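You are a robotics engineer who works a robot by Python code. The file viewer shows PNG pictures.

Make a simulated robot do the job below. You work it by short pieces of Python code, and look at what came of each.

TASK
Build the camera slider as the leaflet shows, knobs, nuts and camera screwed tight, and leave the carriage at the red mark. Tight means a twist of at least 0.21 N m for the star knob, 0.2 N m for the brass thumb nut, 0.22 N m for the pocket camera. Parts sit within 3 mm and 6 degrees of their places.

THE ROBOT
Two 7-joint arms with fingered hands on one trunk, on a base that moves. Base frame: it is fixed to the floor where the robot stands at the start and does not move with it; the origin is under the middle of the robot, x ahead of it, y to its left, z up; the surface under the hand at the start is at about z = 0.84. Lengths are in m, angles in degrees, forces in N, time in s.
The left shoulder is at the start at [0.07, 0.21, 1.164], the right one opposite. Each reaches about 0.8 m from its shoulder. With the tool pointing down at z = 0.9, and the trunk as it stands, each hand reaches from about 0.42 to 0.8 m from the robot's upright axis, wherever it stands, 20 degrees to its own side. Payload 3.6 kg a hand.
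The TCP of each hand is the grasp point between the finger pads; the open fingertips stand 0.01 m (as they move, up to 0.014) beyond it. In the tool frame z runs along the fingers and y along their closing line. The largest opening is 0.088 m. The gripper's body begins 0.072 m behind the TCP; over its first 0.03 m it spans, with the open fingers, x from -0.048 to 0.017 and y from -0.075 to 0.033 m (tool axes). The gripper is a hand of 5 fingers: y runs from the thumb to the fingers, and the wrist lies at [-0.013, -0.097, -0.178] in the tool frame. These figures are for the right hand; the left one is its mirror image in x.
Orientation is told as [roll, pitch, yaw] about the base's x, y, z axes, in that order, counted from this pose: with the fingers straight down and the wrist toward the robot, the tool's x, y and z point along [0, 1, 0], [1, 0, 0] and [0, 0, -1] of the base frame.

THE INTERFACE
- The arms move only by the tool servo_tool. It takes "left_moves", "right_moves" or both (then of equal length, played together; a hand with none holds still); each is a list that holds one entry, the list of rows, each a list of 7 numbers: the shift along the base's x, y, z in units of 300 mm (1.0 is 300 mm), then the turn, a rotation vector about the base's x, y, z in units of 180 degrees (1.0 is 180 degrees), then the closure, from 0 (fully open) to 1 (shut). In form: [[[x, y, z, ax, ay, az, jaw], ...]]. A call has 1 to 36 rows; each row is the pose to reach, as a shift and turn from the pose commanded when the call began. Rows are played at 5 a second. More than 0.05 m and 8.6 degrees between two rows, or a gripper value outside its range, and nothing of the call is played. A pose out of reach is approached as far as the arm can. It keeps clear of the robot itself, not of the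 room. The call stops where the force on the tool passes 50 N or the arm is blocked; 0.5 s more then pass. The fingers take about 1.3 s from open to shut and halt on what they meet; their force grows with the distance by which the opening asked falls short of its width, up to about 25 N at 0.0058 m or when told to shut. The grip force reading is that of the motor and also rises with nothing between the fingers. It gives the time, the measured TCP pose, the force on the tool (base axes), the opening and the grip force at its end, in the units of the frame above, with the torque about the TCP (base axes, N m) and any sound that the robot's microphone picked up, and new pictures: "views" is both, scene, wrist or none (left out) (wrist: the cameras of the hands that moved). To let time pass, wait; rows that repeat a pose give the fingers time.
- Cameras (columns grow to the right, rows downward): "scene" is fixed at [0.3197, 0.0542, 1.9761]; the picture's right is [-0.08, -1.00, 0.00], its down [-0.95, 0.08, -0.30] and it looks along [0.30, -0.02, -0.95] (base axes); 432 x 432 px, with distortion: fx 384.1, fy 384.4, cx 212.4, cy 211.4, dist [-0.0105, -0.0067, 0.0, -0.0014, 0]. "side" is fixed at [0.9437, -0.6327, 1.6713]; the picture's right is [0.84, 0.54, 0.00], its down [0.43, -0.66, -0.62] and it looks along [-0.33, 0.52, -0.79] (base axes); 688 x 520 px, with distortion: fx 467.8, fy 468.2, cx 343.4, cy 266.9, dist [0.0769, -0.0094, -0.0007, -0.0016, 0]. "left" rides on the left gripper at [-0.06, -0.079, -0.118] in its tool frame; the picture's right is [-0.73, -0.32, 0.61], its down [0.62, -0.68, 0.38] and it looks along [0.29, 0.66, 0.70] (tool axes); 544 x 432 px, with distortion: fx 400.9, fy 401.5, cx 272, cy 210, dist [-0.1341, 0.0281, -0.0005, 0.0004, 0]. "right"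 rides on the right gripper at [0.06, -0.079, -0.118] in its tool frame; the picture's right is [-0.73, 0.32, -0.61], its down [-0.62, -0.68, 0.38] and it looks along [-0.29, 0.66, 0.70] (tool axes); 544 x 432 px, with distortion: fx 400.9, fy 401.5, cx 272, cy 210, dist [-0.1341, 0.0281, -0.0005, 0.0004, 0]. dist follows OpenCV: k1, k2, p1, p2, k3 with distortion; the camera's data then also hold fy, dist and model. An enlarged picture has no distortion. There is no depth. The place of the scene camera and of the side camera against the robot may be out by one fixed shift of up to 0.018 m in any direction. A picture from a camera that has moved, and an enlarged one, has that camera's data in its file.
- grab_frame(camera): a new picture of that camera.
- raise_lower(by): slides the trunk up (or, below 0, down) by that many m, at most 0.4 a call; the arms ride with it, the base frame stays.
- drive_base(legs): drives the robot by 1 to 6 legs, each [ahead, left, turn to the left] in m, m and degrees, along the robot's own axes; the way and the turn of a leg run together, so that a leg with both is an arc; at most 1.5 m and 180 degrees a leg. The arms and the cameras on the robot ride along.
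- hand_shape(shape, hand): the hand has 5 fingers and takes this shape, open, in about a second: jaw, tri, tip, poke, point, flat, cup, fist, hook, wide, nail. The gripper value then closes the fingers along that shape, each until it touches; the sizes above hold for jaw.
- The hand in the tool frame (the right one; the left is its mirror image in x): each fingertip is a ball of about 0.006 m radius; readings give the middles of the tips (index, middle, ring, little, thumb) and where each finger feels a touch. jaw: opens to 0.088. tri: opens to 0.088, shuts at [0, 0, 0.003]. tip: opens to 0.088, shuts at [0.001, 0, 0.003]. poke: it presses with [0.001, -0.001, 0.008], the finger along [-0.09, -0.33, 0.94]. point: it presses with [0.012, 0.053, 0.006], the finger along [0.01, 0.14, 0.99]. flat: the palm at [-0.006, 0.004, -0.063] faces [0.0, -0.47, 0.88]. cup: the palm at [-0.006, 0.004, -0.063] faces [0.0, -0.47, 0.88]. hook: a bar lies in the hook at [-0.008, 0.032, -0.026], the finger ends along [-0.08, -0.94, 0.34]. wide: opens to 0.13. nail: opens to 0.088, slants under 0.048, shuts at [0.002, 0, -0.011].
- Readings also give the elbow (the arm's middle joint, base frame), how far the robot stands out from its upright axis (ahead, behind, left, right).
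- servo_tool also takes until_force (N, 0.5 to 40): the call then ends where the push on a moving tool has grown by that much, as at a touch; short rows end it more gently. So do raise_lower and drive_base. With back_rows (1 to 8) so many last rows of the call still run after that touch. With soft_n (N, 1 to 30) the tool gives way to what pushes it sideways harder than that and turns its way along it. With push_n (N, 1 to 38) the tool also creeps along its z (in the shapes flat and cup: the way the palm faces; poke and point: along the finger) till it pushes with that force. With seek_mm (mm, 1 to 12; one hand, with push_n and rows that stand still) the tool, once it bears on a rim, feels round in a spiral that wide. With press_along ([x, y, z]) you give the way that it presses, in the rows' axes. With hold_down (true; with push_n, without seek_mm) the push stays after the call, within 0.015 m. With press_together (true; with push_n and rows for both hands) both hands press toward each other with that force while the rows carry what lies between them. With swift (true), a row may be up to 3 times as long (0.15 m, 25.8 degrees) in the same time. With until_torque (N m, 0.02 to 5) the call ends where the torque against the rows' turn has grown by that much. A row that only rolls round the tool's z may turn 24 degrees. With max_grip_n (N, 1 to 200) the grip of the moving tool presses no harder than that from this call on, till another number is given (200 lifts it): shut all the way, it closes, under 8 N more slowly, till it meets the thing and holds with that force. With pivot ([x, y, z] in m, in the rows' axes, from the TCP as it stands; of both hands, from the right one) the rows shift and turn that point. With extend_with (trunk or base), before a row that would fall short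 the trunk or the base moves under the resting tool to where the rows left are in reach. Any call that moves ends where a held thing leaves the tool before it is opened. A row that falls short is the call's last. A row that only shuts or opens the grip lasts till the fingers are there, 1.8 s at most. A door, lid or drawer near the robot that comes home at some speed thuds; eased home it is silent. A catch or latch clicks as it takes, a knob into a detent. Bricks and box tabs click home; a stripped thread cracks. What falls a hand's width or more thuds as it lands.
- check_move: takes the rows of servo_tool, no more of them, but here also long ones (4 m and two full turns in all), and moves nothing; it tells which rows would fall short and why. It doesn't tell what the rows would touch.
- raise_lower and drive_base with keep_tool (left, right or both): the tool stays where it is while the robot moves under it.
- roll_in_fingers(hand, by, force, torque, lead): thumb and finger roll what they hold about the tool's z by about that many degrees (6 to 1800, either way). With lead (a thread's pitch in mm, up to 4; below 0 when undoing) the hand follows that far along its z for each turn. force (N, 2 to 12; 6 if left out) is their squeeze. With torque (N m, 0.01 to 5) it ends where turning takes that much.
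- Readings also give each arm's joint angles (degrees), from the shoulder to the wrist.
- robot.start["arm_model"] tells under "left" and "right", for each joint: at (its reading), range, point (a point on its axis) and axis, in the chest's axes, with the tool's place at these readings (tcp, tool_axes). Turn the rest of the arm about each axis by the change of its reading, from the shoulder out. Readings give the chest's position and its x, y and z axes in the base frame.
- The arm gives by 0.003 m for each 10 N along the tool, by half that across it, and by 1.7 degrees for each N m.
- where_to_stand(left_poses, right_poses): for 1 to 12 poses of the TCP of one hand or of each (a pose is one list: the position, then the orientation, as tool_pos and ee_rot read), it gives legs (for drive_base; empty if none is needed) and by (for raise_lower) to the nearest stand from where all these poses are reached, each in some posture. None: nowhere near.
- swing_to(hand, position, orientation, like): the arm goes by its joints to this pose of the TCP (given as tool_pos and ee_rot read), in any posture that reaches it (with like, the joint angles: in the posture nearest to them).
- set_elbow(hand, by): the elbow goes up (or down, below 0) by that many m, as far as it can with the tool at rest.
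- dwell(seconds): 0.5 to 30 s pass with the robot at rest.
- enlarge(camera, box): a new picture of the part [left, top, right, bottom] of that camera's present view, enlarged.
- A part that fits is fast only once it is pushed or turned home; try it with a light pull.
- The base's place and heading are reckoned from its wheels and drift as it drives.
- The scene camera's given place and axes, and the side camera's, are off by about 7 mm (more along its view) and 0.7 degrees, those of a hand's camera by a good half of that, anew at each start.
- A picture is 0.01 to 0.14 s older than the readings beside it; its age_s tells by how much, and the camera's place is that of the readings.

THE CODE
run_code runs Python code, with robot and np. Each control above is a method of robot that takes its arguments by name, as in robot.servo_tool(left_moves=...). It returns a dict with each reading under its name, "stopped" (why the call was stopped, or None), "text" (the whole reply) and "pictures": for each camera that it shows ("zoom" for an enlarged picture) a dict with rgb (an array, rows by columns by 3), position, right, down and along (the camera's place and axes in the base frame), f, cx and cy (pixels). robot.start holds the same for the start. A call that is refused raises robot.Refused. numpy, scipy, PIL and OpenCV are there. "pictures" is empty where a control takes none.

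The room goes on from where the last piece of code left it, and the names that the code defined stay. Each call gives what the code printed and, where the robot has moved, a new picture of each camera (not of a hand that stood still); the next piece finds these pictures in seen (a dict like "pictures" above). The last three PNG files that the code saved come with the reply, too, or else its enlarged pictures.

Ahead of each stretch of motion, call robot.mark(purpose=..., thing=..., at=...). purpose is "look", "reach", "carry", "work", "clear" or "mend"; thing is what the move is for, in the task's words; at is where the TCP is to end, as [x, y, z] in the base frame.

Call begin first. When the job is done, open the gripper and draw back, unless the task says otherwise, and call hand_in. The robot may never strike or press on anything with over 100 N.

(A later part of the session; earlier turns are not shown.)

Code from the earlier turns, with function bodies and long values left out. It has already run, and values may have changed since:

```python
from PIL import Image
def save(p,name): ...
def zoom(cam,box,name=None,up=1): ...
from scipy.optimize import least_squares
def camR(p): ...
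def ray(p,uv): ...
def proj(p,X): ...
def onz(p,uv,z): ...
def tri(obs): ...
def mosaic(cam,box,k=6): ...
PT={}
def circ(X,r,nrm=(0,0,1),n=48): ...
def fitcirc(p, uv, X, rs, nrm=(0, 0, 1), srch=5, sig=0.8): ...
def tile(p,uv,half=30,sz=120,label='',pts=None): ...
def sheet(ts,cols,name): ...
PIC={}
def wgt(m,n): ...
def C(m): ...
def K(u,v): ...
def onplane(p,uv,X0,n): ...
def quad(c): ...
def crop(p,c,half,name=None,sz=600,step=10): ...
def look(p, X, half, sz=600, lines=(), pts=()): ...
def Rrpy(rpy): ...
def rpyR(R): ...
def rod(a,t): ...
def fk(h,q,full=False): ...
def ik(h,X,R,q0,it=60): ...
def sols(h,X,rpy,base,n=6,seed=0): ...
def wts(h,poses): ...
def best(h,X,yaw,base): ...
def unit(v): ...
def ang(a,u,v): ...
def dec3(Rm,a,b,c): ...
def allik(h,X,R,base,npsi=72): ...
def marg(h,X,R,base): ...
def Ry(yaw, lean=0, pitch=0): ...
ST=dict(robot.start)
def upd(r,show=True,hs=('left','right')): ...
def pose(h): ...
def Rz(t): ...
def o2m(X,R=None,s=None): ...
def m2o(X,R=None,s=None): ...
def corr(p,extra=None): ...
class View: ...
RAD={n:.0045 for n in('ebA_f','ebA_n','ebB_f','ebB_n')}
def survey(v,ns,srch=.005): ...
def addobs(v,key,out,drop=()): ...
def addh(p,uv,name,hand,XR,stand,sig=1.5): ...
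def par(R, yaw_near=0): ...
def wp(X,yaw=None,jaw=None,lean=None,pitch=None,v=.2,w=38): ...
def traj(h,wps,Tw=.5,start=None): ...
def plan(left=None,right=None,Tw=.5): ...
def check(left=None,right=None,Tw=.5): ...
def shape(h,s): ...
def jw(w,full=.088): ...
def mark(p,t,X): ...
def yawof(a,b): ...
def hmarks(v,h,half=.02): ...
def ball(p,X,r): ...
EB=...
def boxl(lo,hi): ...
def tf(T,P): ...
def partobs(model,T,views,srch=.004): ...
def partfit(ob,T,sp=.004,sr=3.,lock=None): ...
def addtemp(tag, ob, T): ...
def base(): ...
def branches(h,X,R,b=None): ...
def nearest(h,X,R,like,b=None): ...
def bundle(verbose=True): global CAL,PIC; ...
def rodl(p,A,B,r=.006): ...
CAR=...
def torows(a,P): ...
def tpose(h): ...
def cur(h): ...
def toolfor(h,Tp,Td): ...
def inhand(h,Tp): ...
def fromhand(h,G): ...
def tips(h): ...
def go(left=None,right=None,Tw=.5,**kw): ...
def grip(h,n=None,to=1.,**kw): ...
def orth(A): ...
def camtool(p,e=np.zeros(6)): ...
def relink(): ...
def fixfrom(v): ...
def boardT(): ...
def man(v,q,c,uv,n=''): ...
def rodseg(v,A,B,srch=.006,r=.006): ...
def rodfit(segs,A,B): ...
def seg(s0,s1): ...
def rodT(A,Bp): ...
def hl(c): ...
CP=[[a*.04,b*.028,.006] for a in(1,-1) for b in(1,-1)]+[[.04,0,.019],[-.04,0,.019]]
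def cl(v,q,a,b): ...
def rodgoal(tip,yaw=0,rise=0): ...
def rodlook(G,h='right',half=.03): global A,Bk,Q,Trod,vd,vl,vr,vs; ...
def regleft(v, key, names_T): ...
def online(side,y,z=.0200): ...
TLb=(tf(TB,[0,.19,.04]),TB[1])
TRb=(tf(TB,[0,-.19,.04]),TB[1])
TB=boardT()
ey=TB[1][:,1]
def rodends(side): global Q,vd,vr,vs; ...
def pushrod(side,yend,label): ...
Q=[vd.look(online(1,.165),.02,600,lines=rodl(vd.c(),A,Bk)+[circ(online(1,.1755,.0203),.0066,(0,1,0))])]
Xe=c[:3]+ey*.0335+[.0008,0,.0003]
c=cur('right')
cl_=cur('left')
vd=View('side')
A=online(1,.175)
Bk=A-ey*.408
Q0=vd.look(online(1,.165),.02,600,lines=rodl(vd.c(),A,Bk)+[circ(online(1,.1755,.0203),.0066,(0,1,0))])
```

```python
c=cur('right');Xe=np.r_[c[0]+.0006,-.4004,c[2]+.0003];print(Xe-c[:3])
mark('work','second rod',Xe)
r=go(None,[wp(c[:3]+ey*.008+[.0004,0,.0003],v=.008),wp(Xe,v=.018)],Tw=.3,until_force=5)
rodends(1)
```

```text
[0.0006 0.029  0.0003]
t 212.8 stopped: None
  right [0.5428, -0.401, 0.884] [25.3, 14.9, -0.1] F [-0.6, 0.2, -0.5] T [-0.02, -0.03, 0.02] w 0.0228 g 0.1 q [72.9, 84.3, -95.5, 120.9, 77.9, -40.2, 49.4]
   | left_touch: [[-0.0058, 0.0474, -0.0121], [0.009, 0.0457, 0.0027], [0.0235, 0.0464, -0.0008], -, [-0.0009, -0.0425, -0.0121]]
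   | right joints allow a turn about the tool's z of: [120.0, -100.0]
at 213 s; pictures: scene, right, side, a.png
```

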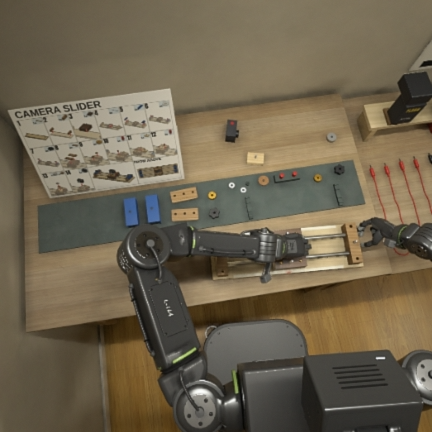

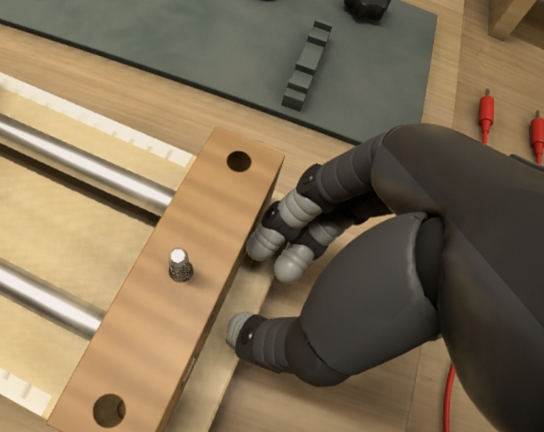

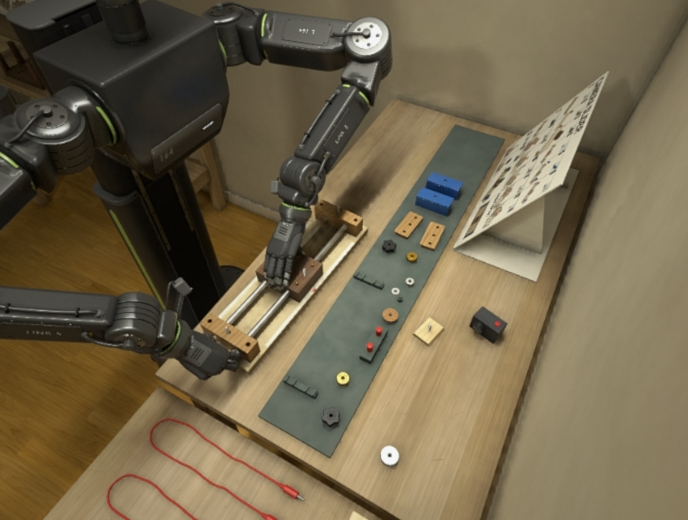

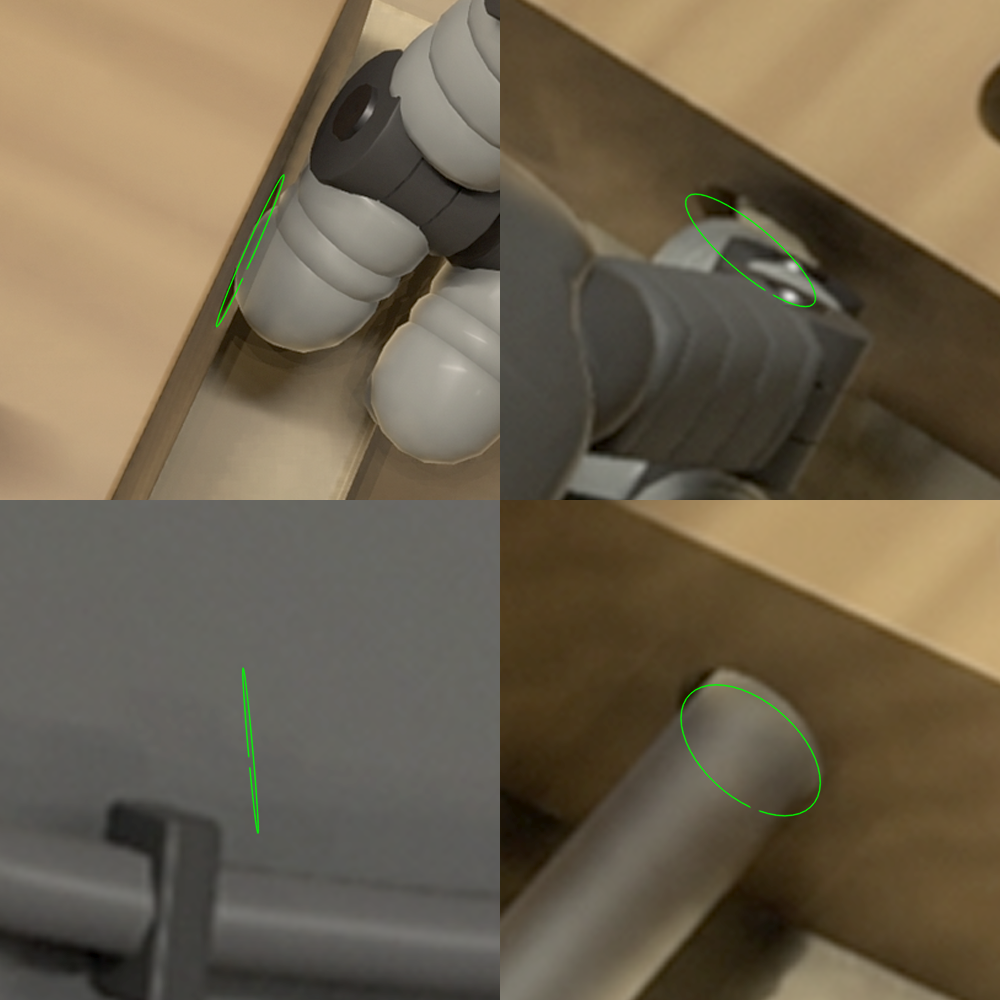

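```python
cl_=cur('left');c=cur('right')
parkR=np.array([.57,-.56,.97])
mark('clear','carriage and rod',cl_[:3]+[0,0,.07])
go([wp(cl_[:3]-[0,0,.003],v=.01),wp(None,jaw=jw(.108,.13)),wp(cl_[:3]+[0,0,.075],-90,lean=0,pitch=0,v=.1)],[wp(c[:3]+[0,-.03,.005],v=.06),wp(parkR,0,lean=0,pitch=5,v=.15,w=25)],Tw=.4,show=False)
shape('left','tri')
vs,vd=View('scene'),View('side')
sc=vs.c();si=vd.c()
CAPW=boxl([-.0415,-.019,-.003],[.0415,.015,0])+boxl([-.0415,-.019,-.0345],[.0415,-.016,0])
TcapA=(PT['capA'],Rz(np.radians(3.7)));TcapB=(PT['capB'],Rz(np.radians(3.7)))
Q=[v.look((PT['capA']+PT['capB'])/2-[0,0,.01],.075,700,lines=[tf(T_,l) for T_ in(TcapA,TcapB) for l in CAPW]) for v in(vs,vd)];sheet([q['rgb'] for q in Q],2,'a.png')
Q2=[v.look(online(s,y),.02,350,lines=[circ(online(s,y,.0203),.0066,(0,1,0))]) for v,y in((vd,-.204),(vs,.205)) for s in(-1,1)];sheet([q['rgb'] for q in Q2],4,'b.png')
```

```text
left tri 0.086 [[-0.0072, 0.0501, 0.0028], [0.0065, 0.0494, 0.0034], [0.0205, -0.0047, -0.0434], [0.0309, -0.0074, -0.0483], [-0.0003, -0.0511, 0.001]]
at 216 s; pictures: scene, right, left, side, a.png, b.png
```

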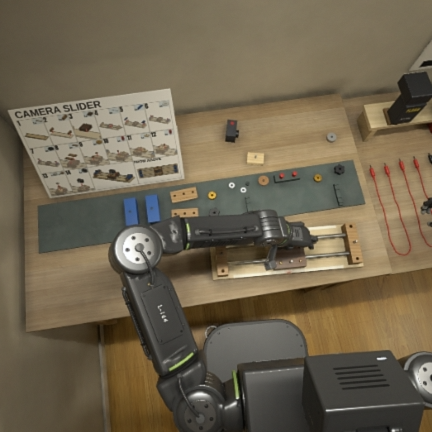

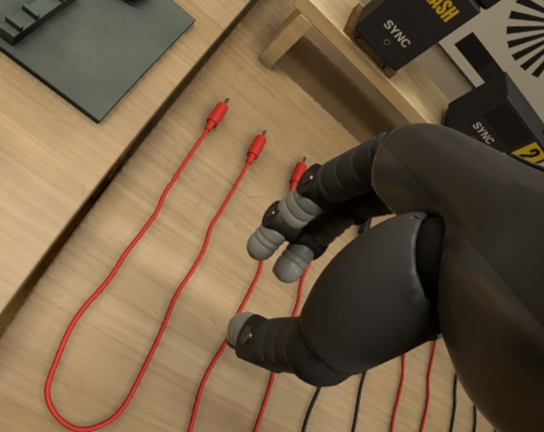

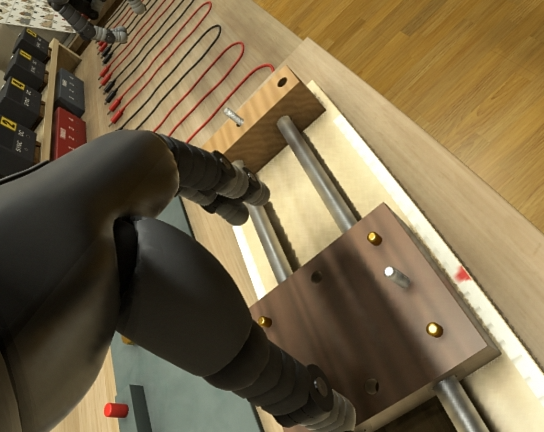

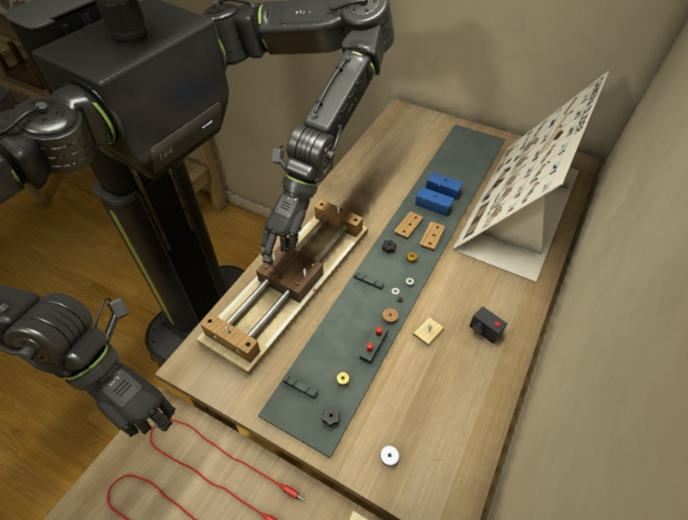

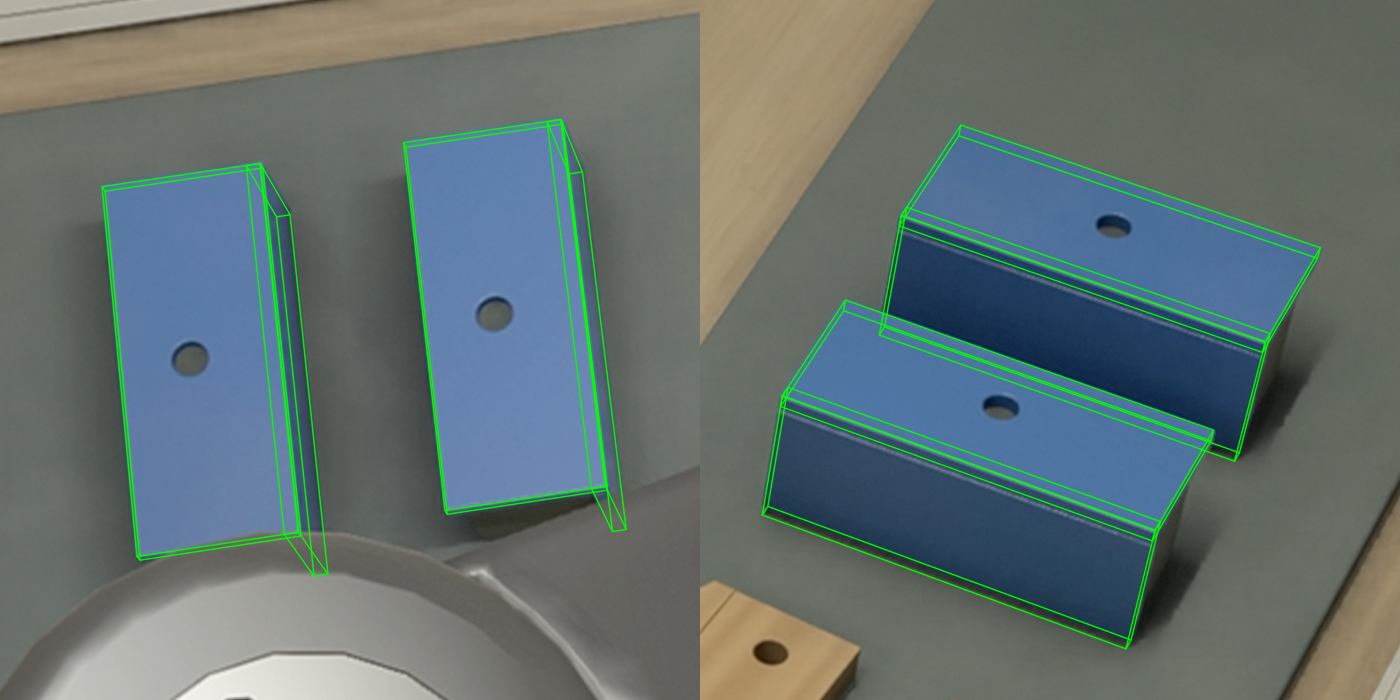

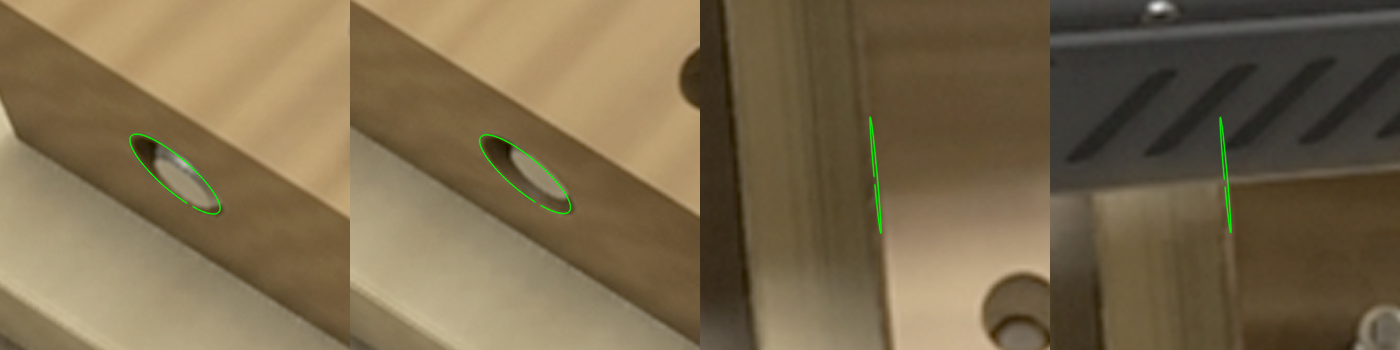

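```python
gB=tf(TcapB,[0,-.002,-.0008]);yB=3.7-90
pl=[wp([.62,.08,.97],yB,jw(.05)),wp(gB+[0,0,.045],v=.15),wp(gB+[0,0,.025],v=.06)]
r=check(pl+[wp(gB),wp(gB+[0,0,.09]),wp([.56,-.1,.985]),wp([.531,-.375,.96],-90),wp([.531,-.375,.903])])
if 'every row' in r['text']:
    mark('reach','blue cap',gB);go(pl)
    vl=View('left');ol,t1=survey(vl,['capB','rn_l','rn_m','rn_r','rf_r'],.003);sheet(t1,8,'a.png')
```

```text
36 rows: every row is in reach
left fingertips at the last pose, as now bent (base frame): [[0.524, -0.425, 0.901], [0.538, -0.425, 0.9], [0.552, -0.369, 0.947], [0.562, -0.368, 0.952], [0.531, -0.324, 0.903]]
t 220.1 stopped: None
  left [0.692, 0.1963, 0.9054] [0.0, 0.1, -86.5] F [0.3, -0.7, -1.2] T [0.02, 0.03, 0.02] w 0.05 g 0.1 q [86.0, 52.0, -102.7, 61.3, 134.1, -70.3, -89.4]
   | left joints allow a turn about the tool's z of: [10.0, -50.0]
at 220 s; pictures: scene, left, side, a.png
```

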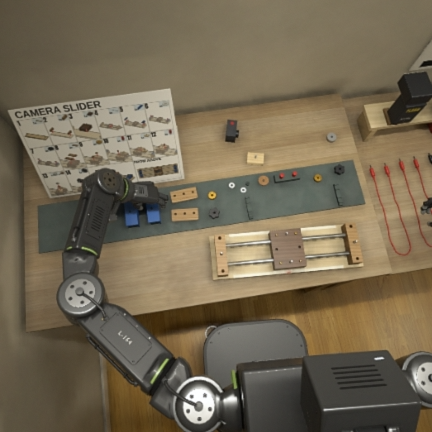

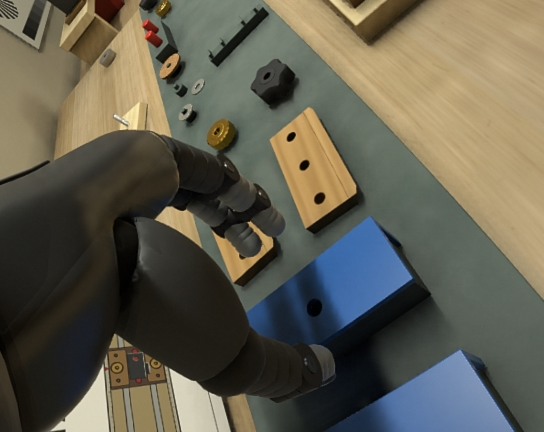

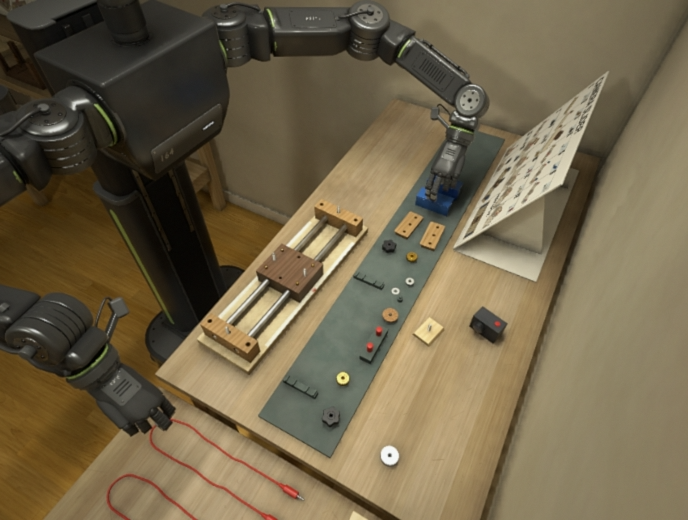

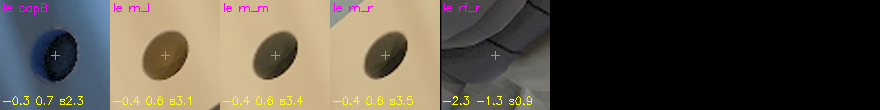

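```python
NK=[0]
def locate(v,pairs,sig=.00025):
    NK[0]+=1;v.key='tmp%d'%NK[0];Xs=np.array([PT[a] if isinstance(a,str) else a for a,_ in pairs]);U=np.array([u for _,u in pairs])
    def res(e):
        c=corr(v.virt,e);return ((np.atleast_2d(proj(c,Xs))-U)/c['f']*((Xs-c['position'])@c['along'])[:,None])
    s=least_squares(lambda e:np.r_[res(e).ravel()/sig,e[:3]/np.radians(.05),e[3:]/.0008],np.zeros(6),x_scale=1e-3,loss='soft_l1');PIC[v.key]=s.x;print('res mm',(res(s.x)*1e3).round(2).tolist());fixfrom(v)
_bundle=bundle
def bundle(verbose=True):
    keep={k_:v for k_,v in PIC.items() if k_.startswith('tmp')};_bundle(verbose);PIC.update(keep)
locate(vl,[(n,ol[n]) for n in('capB','rn_l','rn_m','rn_r')])
vs,vd=View('scene'),View('side')
Tc=(tf(TB,[0,-.001,.037]),TB[1])
ob,ts=partobs({n:CAR[n] for n in'lr'},Tc,[vs,vd],.003);Tc=partfit(ob,Tc,sr=.3)
obl,tl=partobs({n:EB[n] for n in'fn'},TLb,[vs,vd],.002);TLb=partfit(obl,TLb,sr=.3);obr,tr=partobs({n:EB[n] for n in'fn'},TRb,[vs,vd],.002);TRb=partfit(obr,TRb,sr=.3);sheet(ts+tl+tr,6,'a.png')
FE=[tf(Tc,p) for p in CP]+[PT['sL'],PT['sR']]
Q=[v.look(X_,.006,150,pts=[X_]) for v in(vs,vd) for X_ in FE];sheet([q['rgb'] for q in Q],8,'b.png')
go([wp(gB,yB,jw(.046),v=.03)],Tw=.3,until_force=4)
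if not ST['stopped']: grip('left',10)
```

```text
res mm [[-0.07, -0.07], [0.04, 0.02], [0.03, 0.01], [0.02, -0.0]]
left true-read [-0.5 -0.2 -0.6] true [0.6915 0.1961 0.9048]
part at [ 0.5329 -0.1823  0.8971] rpy [ 0.04 -0.    0.26] res {'scl': [-0.08, -0.12], 'scr': [0.12, 0.17], 'sil': [0.15, 0.04], 'sir': [-0.1, -0.04]}
part at [0.5322 0.0079 0.9007] rpy [ 0.   -0.01 -0.23] res {'scf': [-0.01, -0.07], 'scn': [0.04, 0.12], 'sif': [0.06, 0.03], 'sin': [-0.01, -0.03]}
part at [ 0.5319 -0.3717  0.9005] rpy [-0.   -0.05 -0.06] res {'scf': [0.04, -0.04], 'scn': [0.0, 0.09], 'sif': [0.06, 0.07], 'sin': [0.0, -0.06]}
t 222.4 stopped: None
  left [0.6908, 0.1962, 0.8775] [0.1, 0.1, -86.5] F [0.7, -0.2, 0.2] T [0.03, -0.02, 0.01] w 0.0468 g 0.1 q [82.3, 50.6, -101.7, 58.8, 134.1, -68.9, -91.9]
   | left joints allow a turn about the tool's z of: [10.0, -50.0]
t 224.0 stopped: None
  left [0.6909, 0.1958, 0.8776] [0.1, 0.0, -86.5] F [-0.1, -0.4, -0.3] T [0.0, 0.05, 0.02] w 0.0289 g 9.1 q [82.3, 50.6, -101.7, 58.8, 134.2, -68.9, -91.9]
   | left_mean force: [0.12, -0.43, 0.04]
   | left_touch: [[-0.0066, 0.0165, 0.004], [0.0062, 0.0159, 0.004], -, -, [0.0001, -0.0174, 0.0024]]
   | right_mean force: [-0.04, -0.11, 0.41]
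   | left joints allow a turn about the tool's z of: [10.0, -50.0]
   tips [[-0.0073, 0.021, 0.0034], [0.0073, 0.0194, 0.0044], [0.022, -0.0062, -0.0507], [0.03, -0.0073, -0.056], [-0.0004, -0.0222, 0.0026]]
at 224 s; pictures: scene, left, side, a.png, b.png
```

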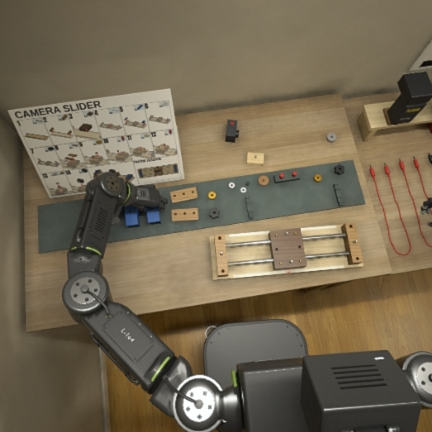

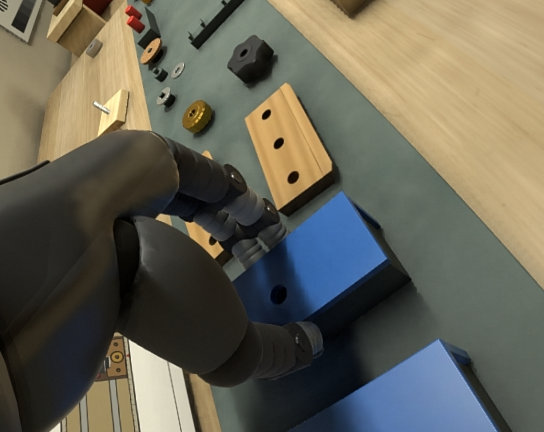

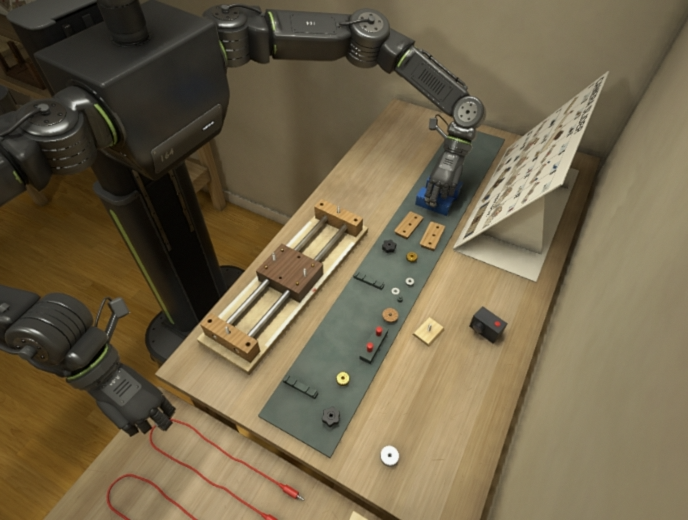

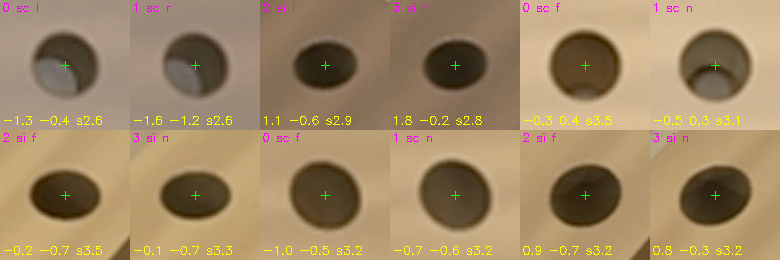

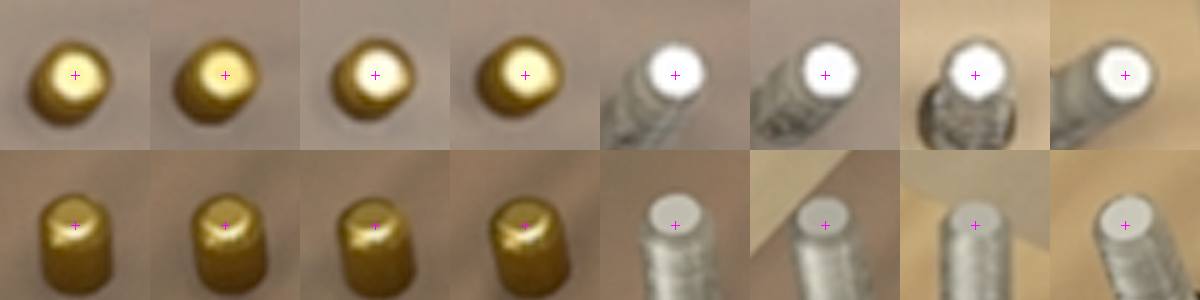

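```python
import inspect
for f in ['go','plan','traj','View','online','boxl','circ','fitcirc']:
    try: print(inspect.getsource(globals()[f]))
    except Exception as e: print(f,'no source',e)
print(CAPW)
print(RAD)
print({k:np.round(v,4).tolist() for k,v in PT.items()})
print(cur('left'),cur('right'))
```

```text
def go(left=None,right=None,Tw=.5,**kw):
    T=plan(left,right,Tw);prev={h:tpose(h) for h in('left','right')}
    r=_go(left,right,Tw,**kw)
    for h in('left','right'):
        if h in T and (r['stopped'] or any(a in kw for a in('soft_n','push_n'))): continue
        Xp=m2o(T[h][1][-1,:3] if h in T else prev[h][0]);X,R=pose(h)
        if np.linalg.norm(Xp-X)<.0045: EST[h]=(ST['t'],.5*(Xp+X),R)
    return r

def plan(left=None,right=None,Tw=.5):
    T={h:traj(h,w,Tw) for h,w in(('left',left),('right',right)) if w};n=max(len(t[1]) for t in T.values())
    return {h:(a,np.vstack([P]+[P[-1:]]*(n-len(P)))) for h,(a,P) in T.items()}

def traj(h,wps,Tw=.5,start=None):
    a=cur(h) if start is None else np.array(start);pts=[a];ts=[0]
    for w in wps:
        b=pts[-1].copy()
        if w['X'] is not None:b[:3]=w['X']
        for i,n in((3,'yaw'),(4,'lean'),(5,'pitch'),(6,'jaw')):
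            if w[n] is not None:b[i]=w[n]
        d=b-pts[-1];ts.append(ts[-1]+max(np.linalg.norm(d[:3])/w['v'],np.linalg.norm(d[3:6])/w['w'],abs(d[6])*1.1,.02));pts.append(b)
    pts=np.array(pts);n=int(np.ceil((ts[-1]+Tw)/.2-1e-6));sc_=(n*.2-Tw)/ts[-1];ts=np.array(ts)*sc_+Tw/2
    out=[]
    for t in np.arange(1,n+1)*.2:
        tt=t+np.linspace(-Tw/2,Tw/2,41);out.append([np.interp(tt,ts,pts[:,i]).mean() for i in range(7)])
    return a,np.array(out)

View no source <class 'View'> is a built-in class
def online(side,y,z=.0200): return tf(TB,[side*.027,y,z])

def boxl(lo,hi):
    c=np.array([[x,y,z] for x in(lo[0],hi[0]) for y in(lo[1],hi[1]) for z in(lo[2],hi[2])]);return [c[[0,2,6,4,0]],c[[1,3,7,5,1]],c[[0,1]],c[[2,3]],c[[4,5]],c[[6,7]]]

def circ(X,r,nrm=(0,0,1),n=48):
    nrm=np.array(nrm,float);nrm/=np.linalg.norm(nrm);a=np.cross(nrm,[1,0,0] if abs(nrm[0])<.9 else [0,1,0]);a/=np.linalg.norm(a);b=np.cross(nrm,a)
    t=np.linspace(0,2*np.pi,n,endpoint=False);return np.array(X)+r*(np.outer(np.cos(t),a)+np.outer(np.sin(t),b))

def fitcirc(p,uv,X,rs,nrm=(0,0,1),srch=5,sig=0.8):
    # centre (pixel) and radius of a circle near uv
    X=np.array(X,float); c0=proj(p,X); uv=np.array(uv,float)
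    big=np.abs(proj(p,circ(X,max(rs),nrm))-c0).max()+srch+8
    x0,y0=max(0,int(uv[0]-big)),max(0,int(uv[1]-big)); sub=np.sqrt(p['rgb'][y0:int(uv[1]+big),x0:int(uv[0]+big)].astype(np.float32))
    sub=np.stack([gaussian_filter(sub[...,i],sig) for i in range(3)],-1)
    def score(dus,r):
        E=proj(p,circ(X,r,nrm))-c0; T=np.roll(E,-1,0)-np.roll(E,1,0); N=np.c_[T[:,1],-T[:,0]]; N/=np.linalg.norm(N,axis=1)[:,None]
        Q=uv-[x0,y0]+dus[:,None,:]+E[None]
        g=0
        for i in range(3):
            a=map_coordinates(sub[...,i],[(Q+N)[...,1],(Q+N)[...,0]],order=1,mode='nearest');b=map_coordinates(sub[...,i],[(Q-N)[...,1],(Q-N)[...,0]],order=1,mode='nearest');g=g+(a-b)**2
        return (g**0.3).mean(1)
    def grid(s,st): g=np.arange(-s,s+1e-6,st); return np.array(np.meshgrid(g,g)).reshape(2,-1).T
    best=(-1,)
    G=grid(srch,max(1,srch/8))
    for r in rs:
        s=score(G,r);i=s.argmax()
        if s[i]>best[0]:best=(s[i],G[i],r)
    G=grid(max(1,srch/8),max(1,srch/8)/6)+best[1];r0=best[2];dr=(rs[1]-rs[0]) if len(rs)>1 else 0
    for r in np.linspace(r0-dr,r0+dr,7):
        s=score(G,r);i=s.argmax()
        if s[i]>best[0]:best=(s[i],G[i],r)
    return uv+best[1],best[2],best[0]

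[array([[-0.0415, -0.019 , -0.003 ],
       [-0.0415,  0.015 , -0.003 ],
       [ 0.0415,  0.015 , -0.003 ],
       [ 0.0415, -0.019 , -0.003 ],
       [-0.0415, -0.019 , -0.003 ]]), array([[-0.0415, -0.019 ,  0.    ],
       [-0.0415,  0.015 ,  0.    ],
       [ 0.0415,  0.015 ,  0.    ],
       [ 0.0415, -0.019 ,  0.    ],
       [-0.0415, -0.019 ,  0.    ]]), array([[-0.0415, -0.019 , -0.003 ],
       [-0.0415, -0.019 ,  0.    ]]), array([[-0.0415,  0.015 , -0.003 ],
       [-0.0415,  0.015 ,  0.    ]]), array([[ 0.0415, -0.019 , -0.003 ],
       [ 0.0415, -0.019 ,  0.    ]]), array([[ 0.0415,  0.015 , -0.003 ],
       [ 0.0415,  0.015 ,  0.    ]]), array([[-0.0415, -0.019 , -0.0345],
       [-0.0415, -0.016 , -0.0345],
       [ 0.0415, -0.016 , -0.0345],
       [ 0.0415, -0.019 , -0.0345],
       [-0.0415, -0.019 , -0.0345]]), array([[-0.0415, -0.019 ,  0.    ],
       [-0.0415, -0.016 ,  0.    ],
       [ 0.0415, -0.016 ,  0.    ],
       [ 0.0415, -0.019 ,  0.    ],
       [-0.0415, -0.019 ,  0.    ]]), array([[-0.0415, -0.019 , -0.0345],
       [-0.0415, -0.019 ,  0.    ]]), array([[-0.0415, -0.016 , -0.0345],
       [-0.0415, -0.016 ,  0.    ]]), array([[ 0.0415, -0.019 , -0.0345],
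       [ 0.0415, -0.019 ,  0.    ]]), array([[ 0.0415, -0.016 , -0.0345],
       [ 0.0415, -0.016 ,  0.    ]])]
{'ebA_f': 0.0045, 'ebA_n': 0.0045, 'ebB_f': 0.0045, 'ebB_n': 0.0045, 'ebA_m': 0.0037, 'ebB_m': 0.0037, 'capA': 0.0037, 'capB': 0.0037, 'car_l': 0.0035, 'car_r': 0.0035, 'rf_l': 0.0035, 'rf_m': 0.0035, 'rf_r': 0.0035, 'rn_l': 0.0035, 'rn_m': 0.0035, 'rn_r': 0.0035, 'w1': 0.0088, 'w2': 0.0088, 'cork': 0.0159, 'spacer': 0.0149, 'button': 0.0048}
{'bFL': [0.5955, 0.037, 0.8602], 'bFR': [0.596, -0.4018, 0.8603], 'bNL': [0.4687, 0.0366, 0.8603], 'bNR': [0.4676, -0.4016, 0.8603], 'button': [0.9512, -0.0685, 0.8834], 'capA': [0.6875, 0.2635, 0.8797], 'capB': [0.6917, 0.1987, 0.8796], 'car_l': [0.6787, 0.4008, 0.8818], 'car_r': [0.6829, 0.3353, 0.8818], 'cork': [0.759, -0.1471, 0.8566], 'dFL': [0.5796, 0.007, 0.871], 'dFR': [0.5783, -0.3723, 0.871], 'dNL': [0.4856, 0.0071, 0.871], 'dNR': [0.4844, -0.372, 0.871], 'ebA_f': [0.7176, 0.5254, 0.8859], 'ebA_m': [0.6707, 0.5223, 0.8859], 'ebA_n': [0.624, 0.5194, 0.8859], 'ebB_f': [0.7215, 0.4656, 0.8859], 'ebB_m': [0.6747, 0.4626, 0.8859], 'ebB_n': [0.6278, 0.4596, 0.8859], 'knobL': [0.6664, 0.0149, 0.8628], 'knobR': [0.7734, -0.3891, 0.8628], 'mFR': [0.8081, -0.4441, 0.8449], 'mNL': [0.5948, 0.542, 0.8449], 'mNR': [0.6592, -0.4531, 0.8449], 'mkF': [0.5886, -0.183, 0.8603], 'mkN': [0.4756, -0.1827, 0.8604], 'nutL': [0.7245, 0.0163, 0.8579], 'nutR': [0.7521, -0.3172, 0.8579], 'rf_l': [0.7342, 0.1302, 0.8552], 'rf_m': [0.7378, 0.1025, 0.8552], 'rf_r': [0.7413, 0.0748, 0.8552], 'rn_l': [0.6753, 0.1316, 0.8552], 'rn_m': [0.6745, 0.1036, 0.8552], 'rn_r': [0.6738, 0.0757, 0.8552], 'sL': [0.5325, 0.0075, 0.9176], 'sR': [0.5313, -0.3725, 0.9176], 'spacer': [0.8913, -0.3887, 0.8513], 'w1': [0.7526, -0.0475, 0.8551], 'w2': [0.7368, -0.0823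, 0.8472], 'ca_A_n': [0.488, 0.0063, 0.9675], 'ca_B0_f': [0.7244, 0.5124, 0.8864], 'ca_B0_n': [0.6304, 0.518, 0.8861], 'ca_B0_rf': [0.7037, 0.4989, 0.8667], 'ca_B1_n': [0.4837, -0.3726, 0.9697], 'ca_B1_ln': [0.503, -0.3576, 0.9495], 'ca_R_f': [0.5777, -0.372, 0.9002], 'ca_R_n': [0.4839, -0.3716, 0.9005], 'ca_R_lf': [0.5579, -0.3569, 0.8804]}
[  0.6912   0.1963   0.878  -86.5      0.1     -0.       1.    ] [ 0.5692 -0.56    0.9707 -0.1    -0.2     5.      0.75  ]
at 224 s; pictures: none, as the robot has not moved
```

```python
for c_ in ['scene','side','left']:
    r=robot.grab_frame(camera=c_); save(r['pictures'][c_],c_+'_now.png')
print(TcapB, TcapA)
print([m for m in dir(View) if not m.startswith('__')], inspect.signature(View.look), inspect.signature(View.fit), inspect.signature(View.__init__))
```

```text
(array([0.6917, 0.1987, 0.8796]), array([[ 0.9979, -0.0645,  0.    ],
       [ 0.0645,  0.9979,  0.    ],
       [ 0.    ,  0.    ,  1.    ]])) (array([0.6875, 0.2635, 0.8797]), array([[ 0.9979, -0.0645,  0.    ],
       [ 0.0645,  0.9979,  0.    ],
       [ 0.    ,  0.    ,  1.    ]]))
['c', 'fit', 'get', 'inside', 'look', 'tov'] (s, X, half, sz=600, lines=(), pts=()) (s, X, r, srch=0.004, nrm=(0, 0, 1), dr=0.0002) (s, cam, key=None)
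at 224 s; pictures: scene_now.png, side_now.png, left_now.png
```

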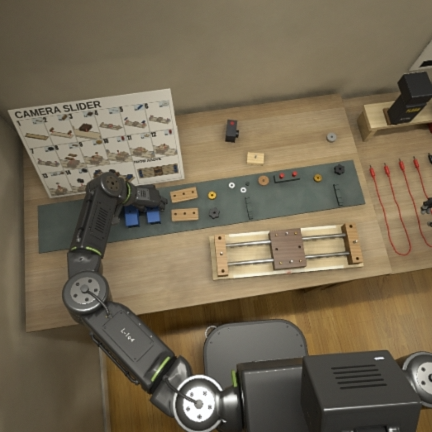

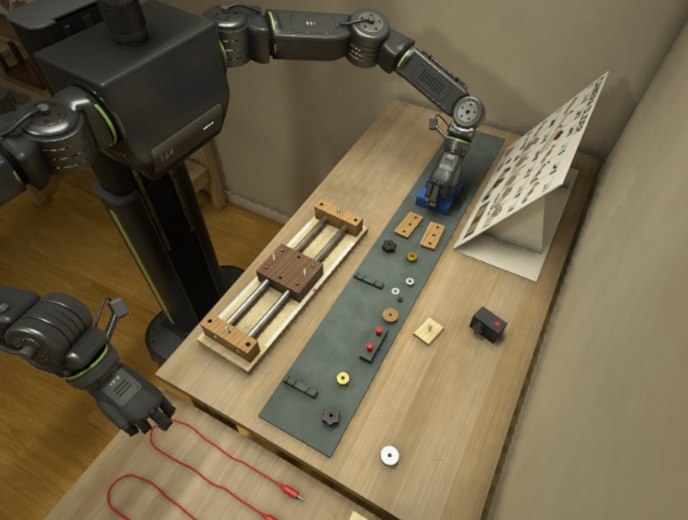

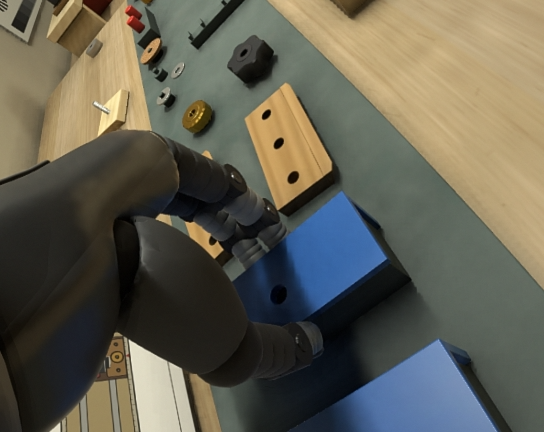

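```python
v=View('left')
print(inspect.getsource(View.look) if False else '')
q=v.look(TcapB[0],.05,700,lines=[tf(TcapB,l) for l in CAPW]+[circ(TcapB[0],.0037)])
print(type(q), q.keys() if isinstance(q,dict) else len(q))
```

```text
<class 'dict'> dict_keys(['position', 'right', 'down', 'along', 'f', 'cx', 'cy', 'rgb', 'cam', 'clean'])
at 224 s; pictures: 654_zoom.png
```

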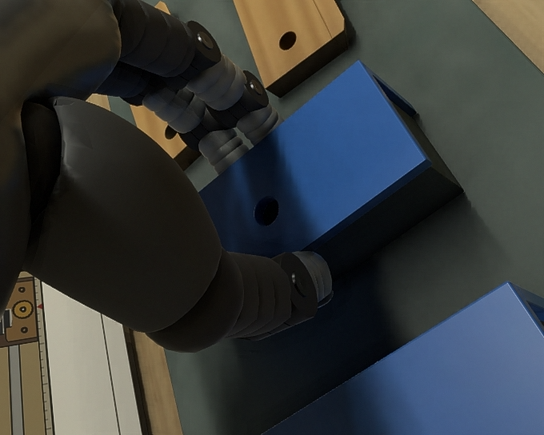

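```python
save(q,'a.png'); print(q['rgb'].shape)
print(ST['left_fingertips'], [ (k,ST[k]) for k in ST if 'touch' in k], ST['left_grip_width'])
```

```text
(700, 700, 3)
[[-0.0073, 0.021, 0.0034], [0.0073, 0.0194, 0.0044], [0.022, -0.0062, -0.0507], [0.03, -0.0073, -0.056], [-0.0004, -0.0222, 0.0026]] [('left_touch', [[-0.0066, 0.0165, 0.004], [0.0062, 0.0159, 0.004], None, None, [0.0001, -0.0174, 0.0024]]), ('right_touch', [[0.011, 0.0179, 0.0067], None, None, None, None])] 0.0289
at 224 s; pictures: a.png
```

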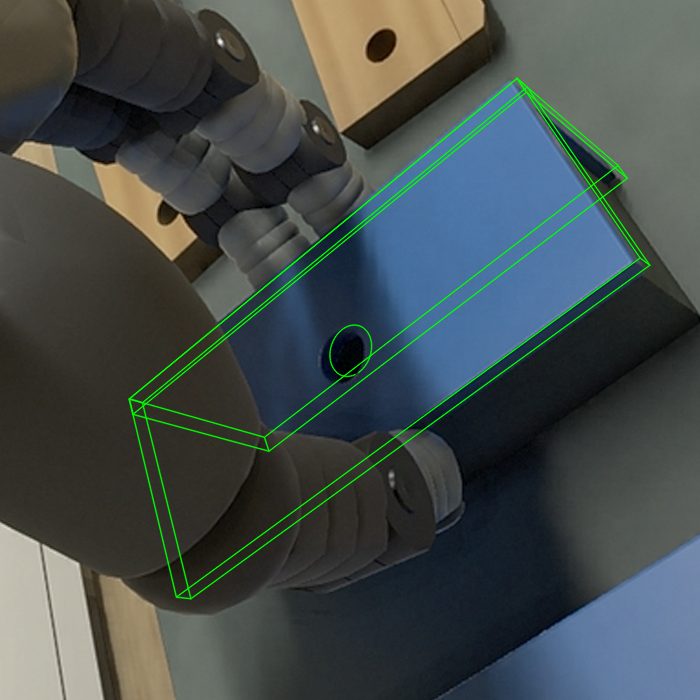

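```python
uvv,rr,s_,q,uv=v.fit(TcapB[0],.0037,.004)
Xh=onz(v.c(),uvv,TcapB[0][2]);print('hole',Xh,Xh-TcapB[0])
Tnow=(Xh,TcapB[1]);Gcap=inhand('left',Tnow)
Td=(PT['sR']+[0,-.002,.046],Rz(np.radians(-.19)))
Xn,o=toolfor('left',Tnow,Td);print(Xn,o)
X0=cur('left')[:3]
W=[wp(X0+[0,0,.05],v=.12),wp(X0+[-.02,-.03,.095],v=.2),wp([.56,-.1,.985],v=.25),wp(Xn+[0,.02,.012],v=.25,**o),wp(Xn,v=.08)]
check(left=W)
```

```text
hole [0.6932 0.1991 0.8796] [0.0015 0.0004 0.    ]
[ 0.5291 -0.3771  0.962 ] {'yaw': np.float64(-90.38999847328415), 'lean': np.float64(0.09999999977412066), 'pitch': np.float64(2.3210279177307755e-18)}
19 rows: every row is in reach
left fingertips at the last pose, as now bent (base frame): [[0.523, -0.396, 0.958], [0.537, -0.396, 0.958], [0.551, -0.37, 1.013], [0.56, -0.37, 1.018], [0.53, -0.354, 0.96]]
at 224 s; pictures: scene, side, 655_zoom.png
```

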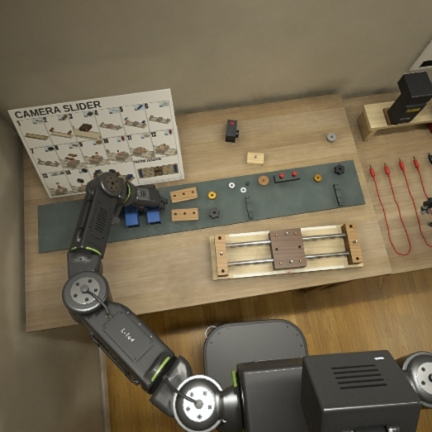

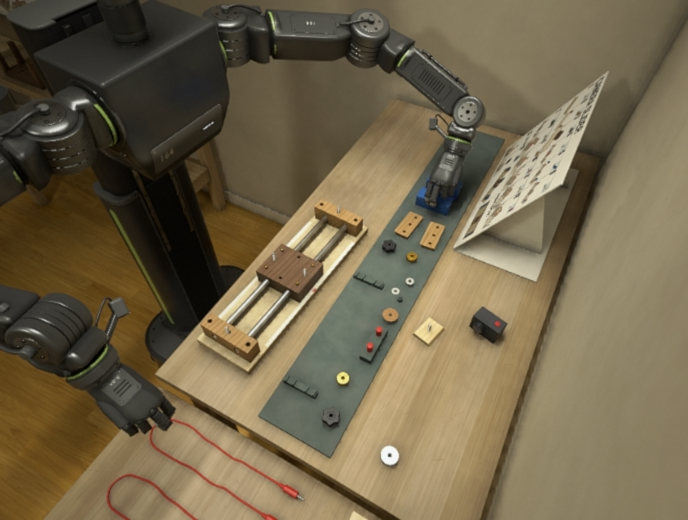

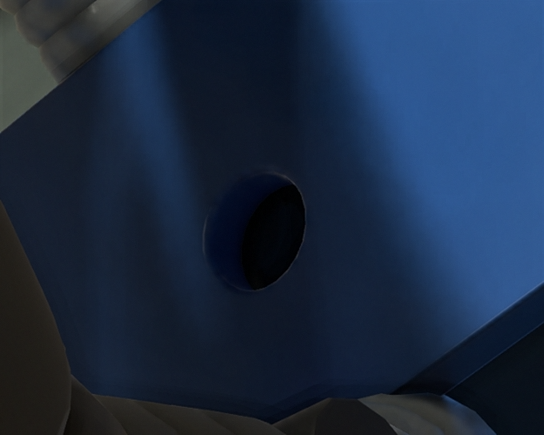

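```python
mark('carry','blue cap',Xn)
r=go(left=W)
print(ST.get('left_touch'))
v=View('left');Tn=fromhand('left',Gcap)
q=v.look(Tn[0]+[0,0,-.02],.06,700,lines=[tf(Tn,l) for l in CAPW]+[circ(Tn[0],.0037),circ(PT['sR'],.003)]);save(q,'a.png')
vd=View('side');q2=vd.look(Tn[0]+[0,0,-.02],.075,700,lines=[tf(Tn,l) for l in CAPW]+[circ(Tn[0],.0037),circ(PT['sR'],.003)]);save(q2,'b.png')
```

```text
t 225.6 stopped: stopped in row 6 (left hand): the held thing left the tool; the commanded pose is now the measured one
  left [0.6873, 0.1872, 0.9337] [0.0, 0.0, -86.4] F [0.5, 0.0, 0.1] T [-0.01, 0.0, 0.01] w 0.0067 g 0.1 q [88.9, 54.1, -101.2, 66.6, 131.9, -71.3, -84.3]
   | left joints allow a turn about the tool's z of: [10.0, -180.0]
   | stopped in row 6 (left hand): the held thing left the tool; the commanded pose is now the measured one
[[-0.0066, 0.0165, 0.004], [0.0062, 0.0159, 0.004], None, None, [0.0001, -0.0174, 0.0024]]
at 226 s; pictures: scene, left, side, a.png, b.png
```

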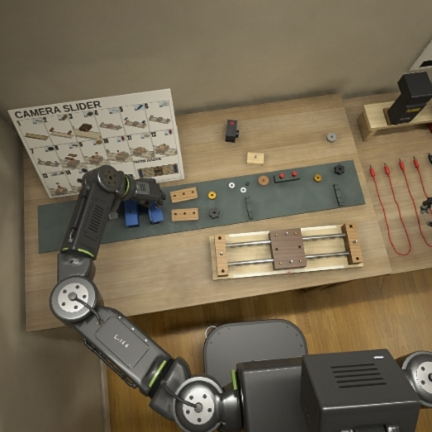

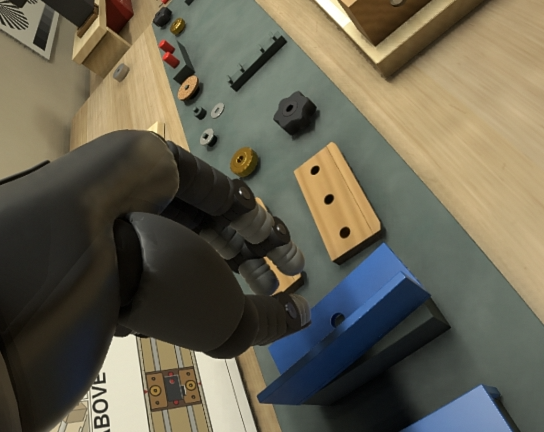

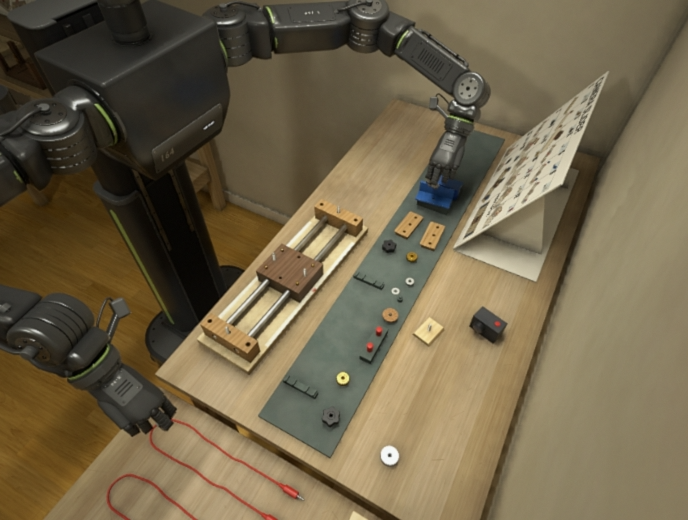

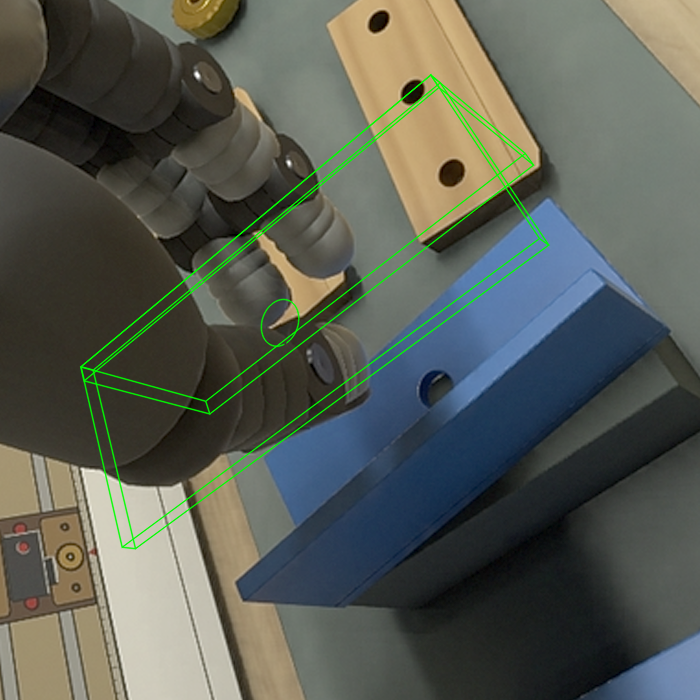

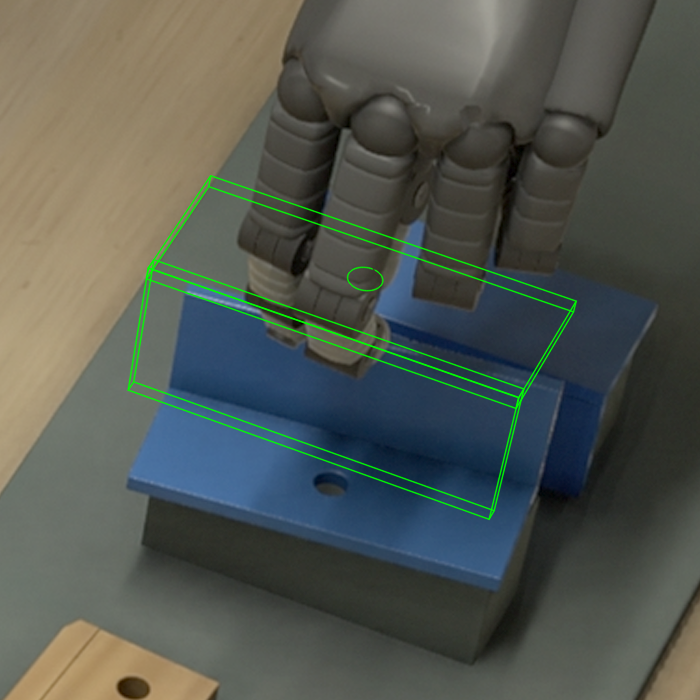

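```python
v=View('left');vd=View('side');vs=View('scene')
out,ts=survey(v,['rn_l','rn_m','rn_r','w1','w2','cork'],.004)
sheet(ts,6,'c.png')
c0=np.array([.69,.19,.885])
qL=v.look(c0,.07,700);save(qL,'a.png')
qD=vd.look(c0+[0,.02,0],.085,700);qS=vs.look(c0+[0,.03,0],.085,700)
Image.fromarray(np.hstack([qD['rgb'],qS['rgb']]).astype(np.uint8)).save('b.png')
```

```text
at 226 s; pictures: c.png, a.png, b.png
```

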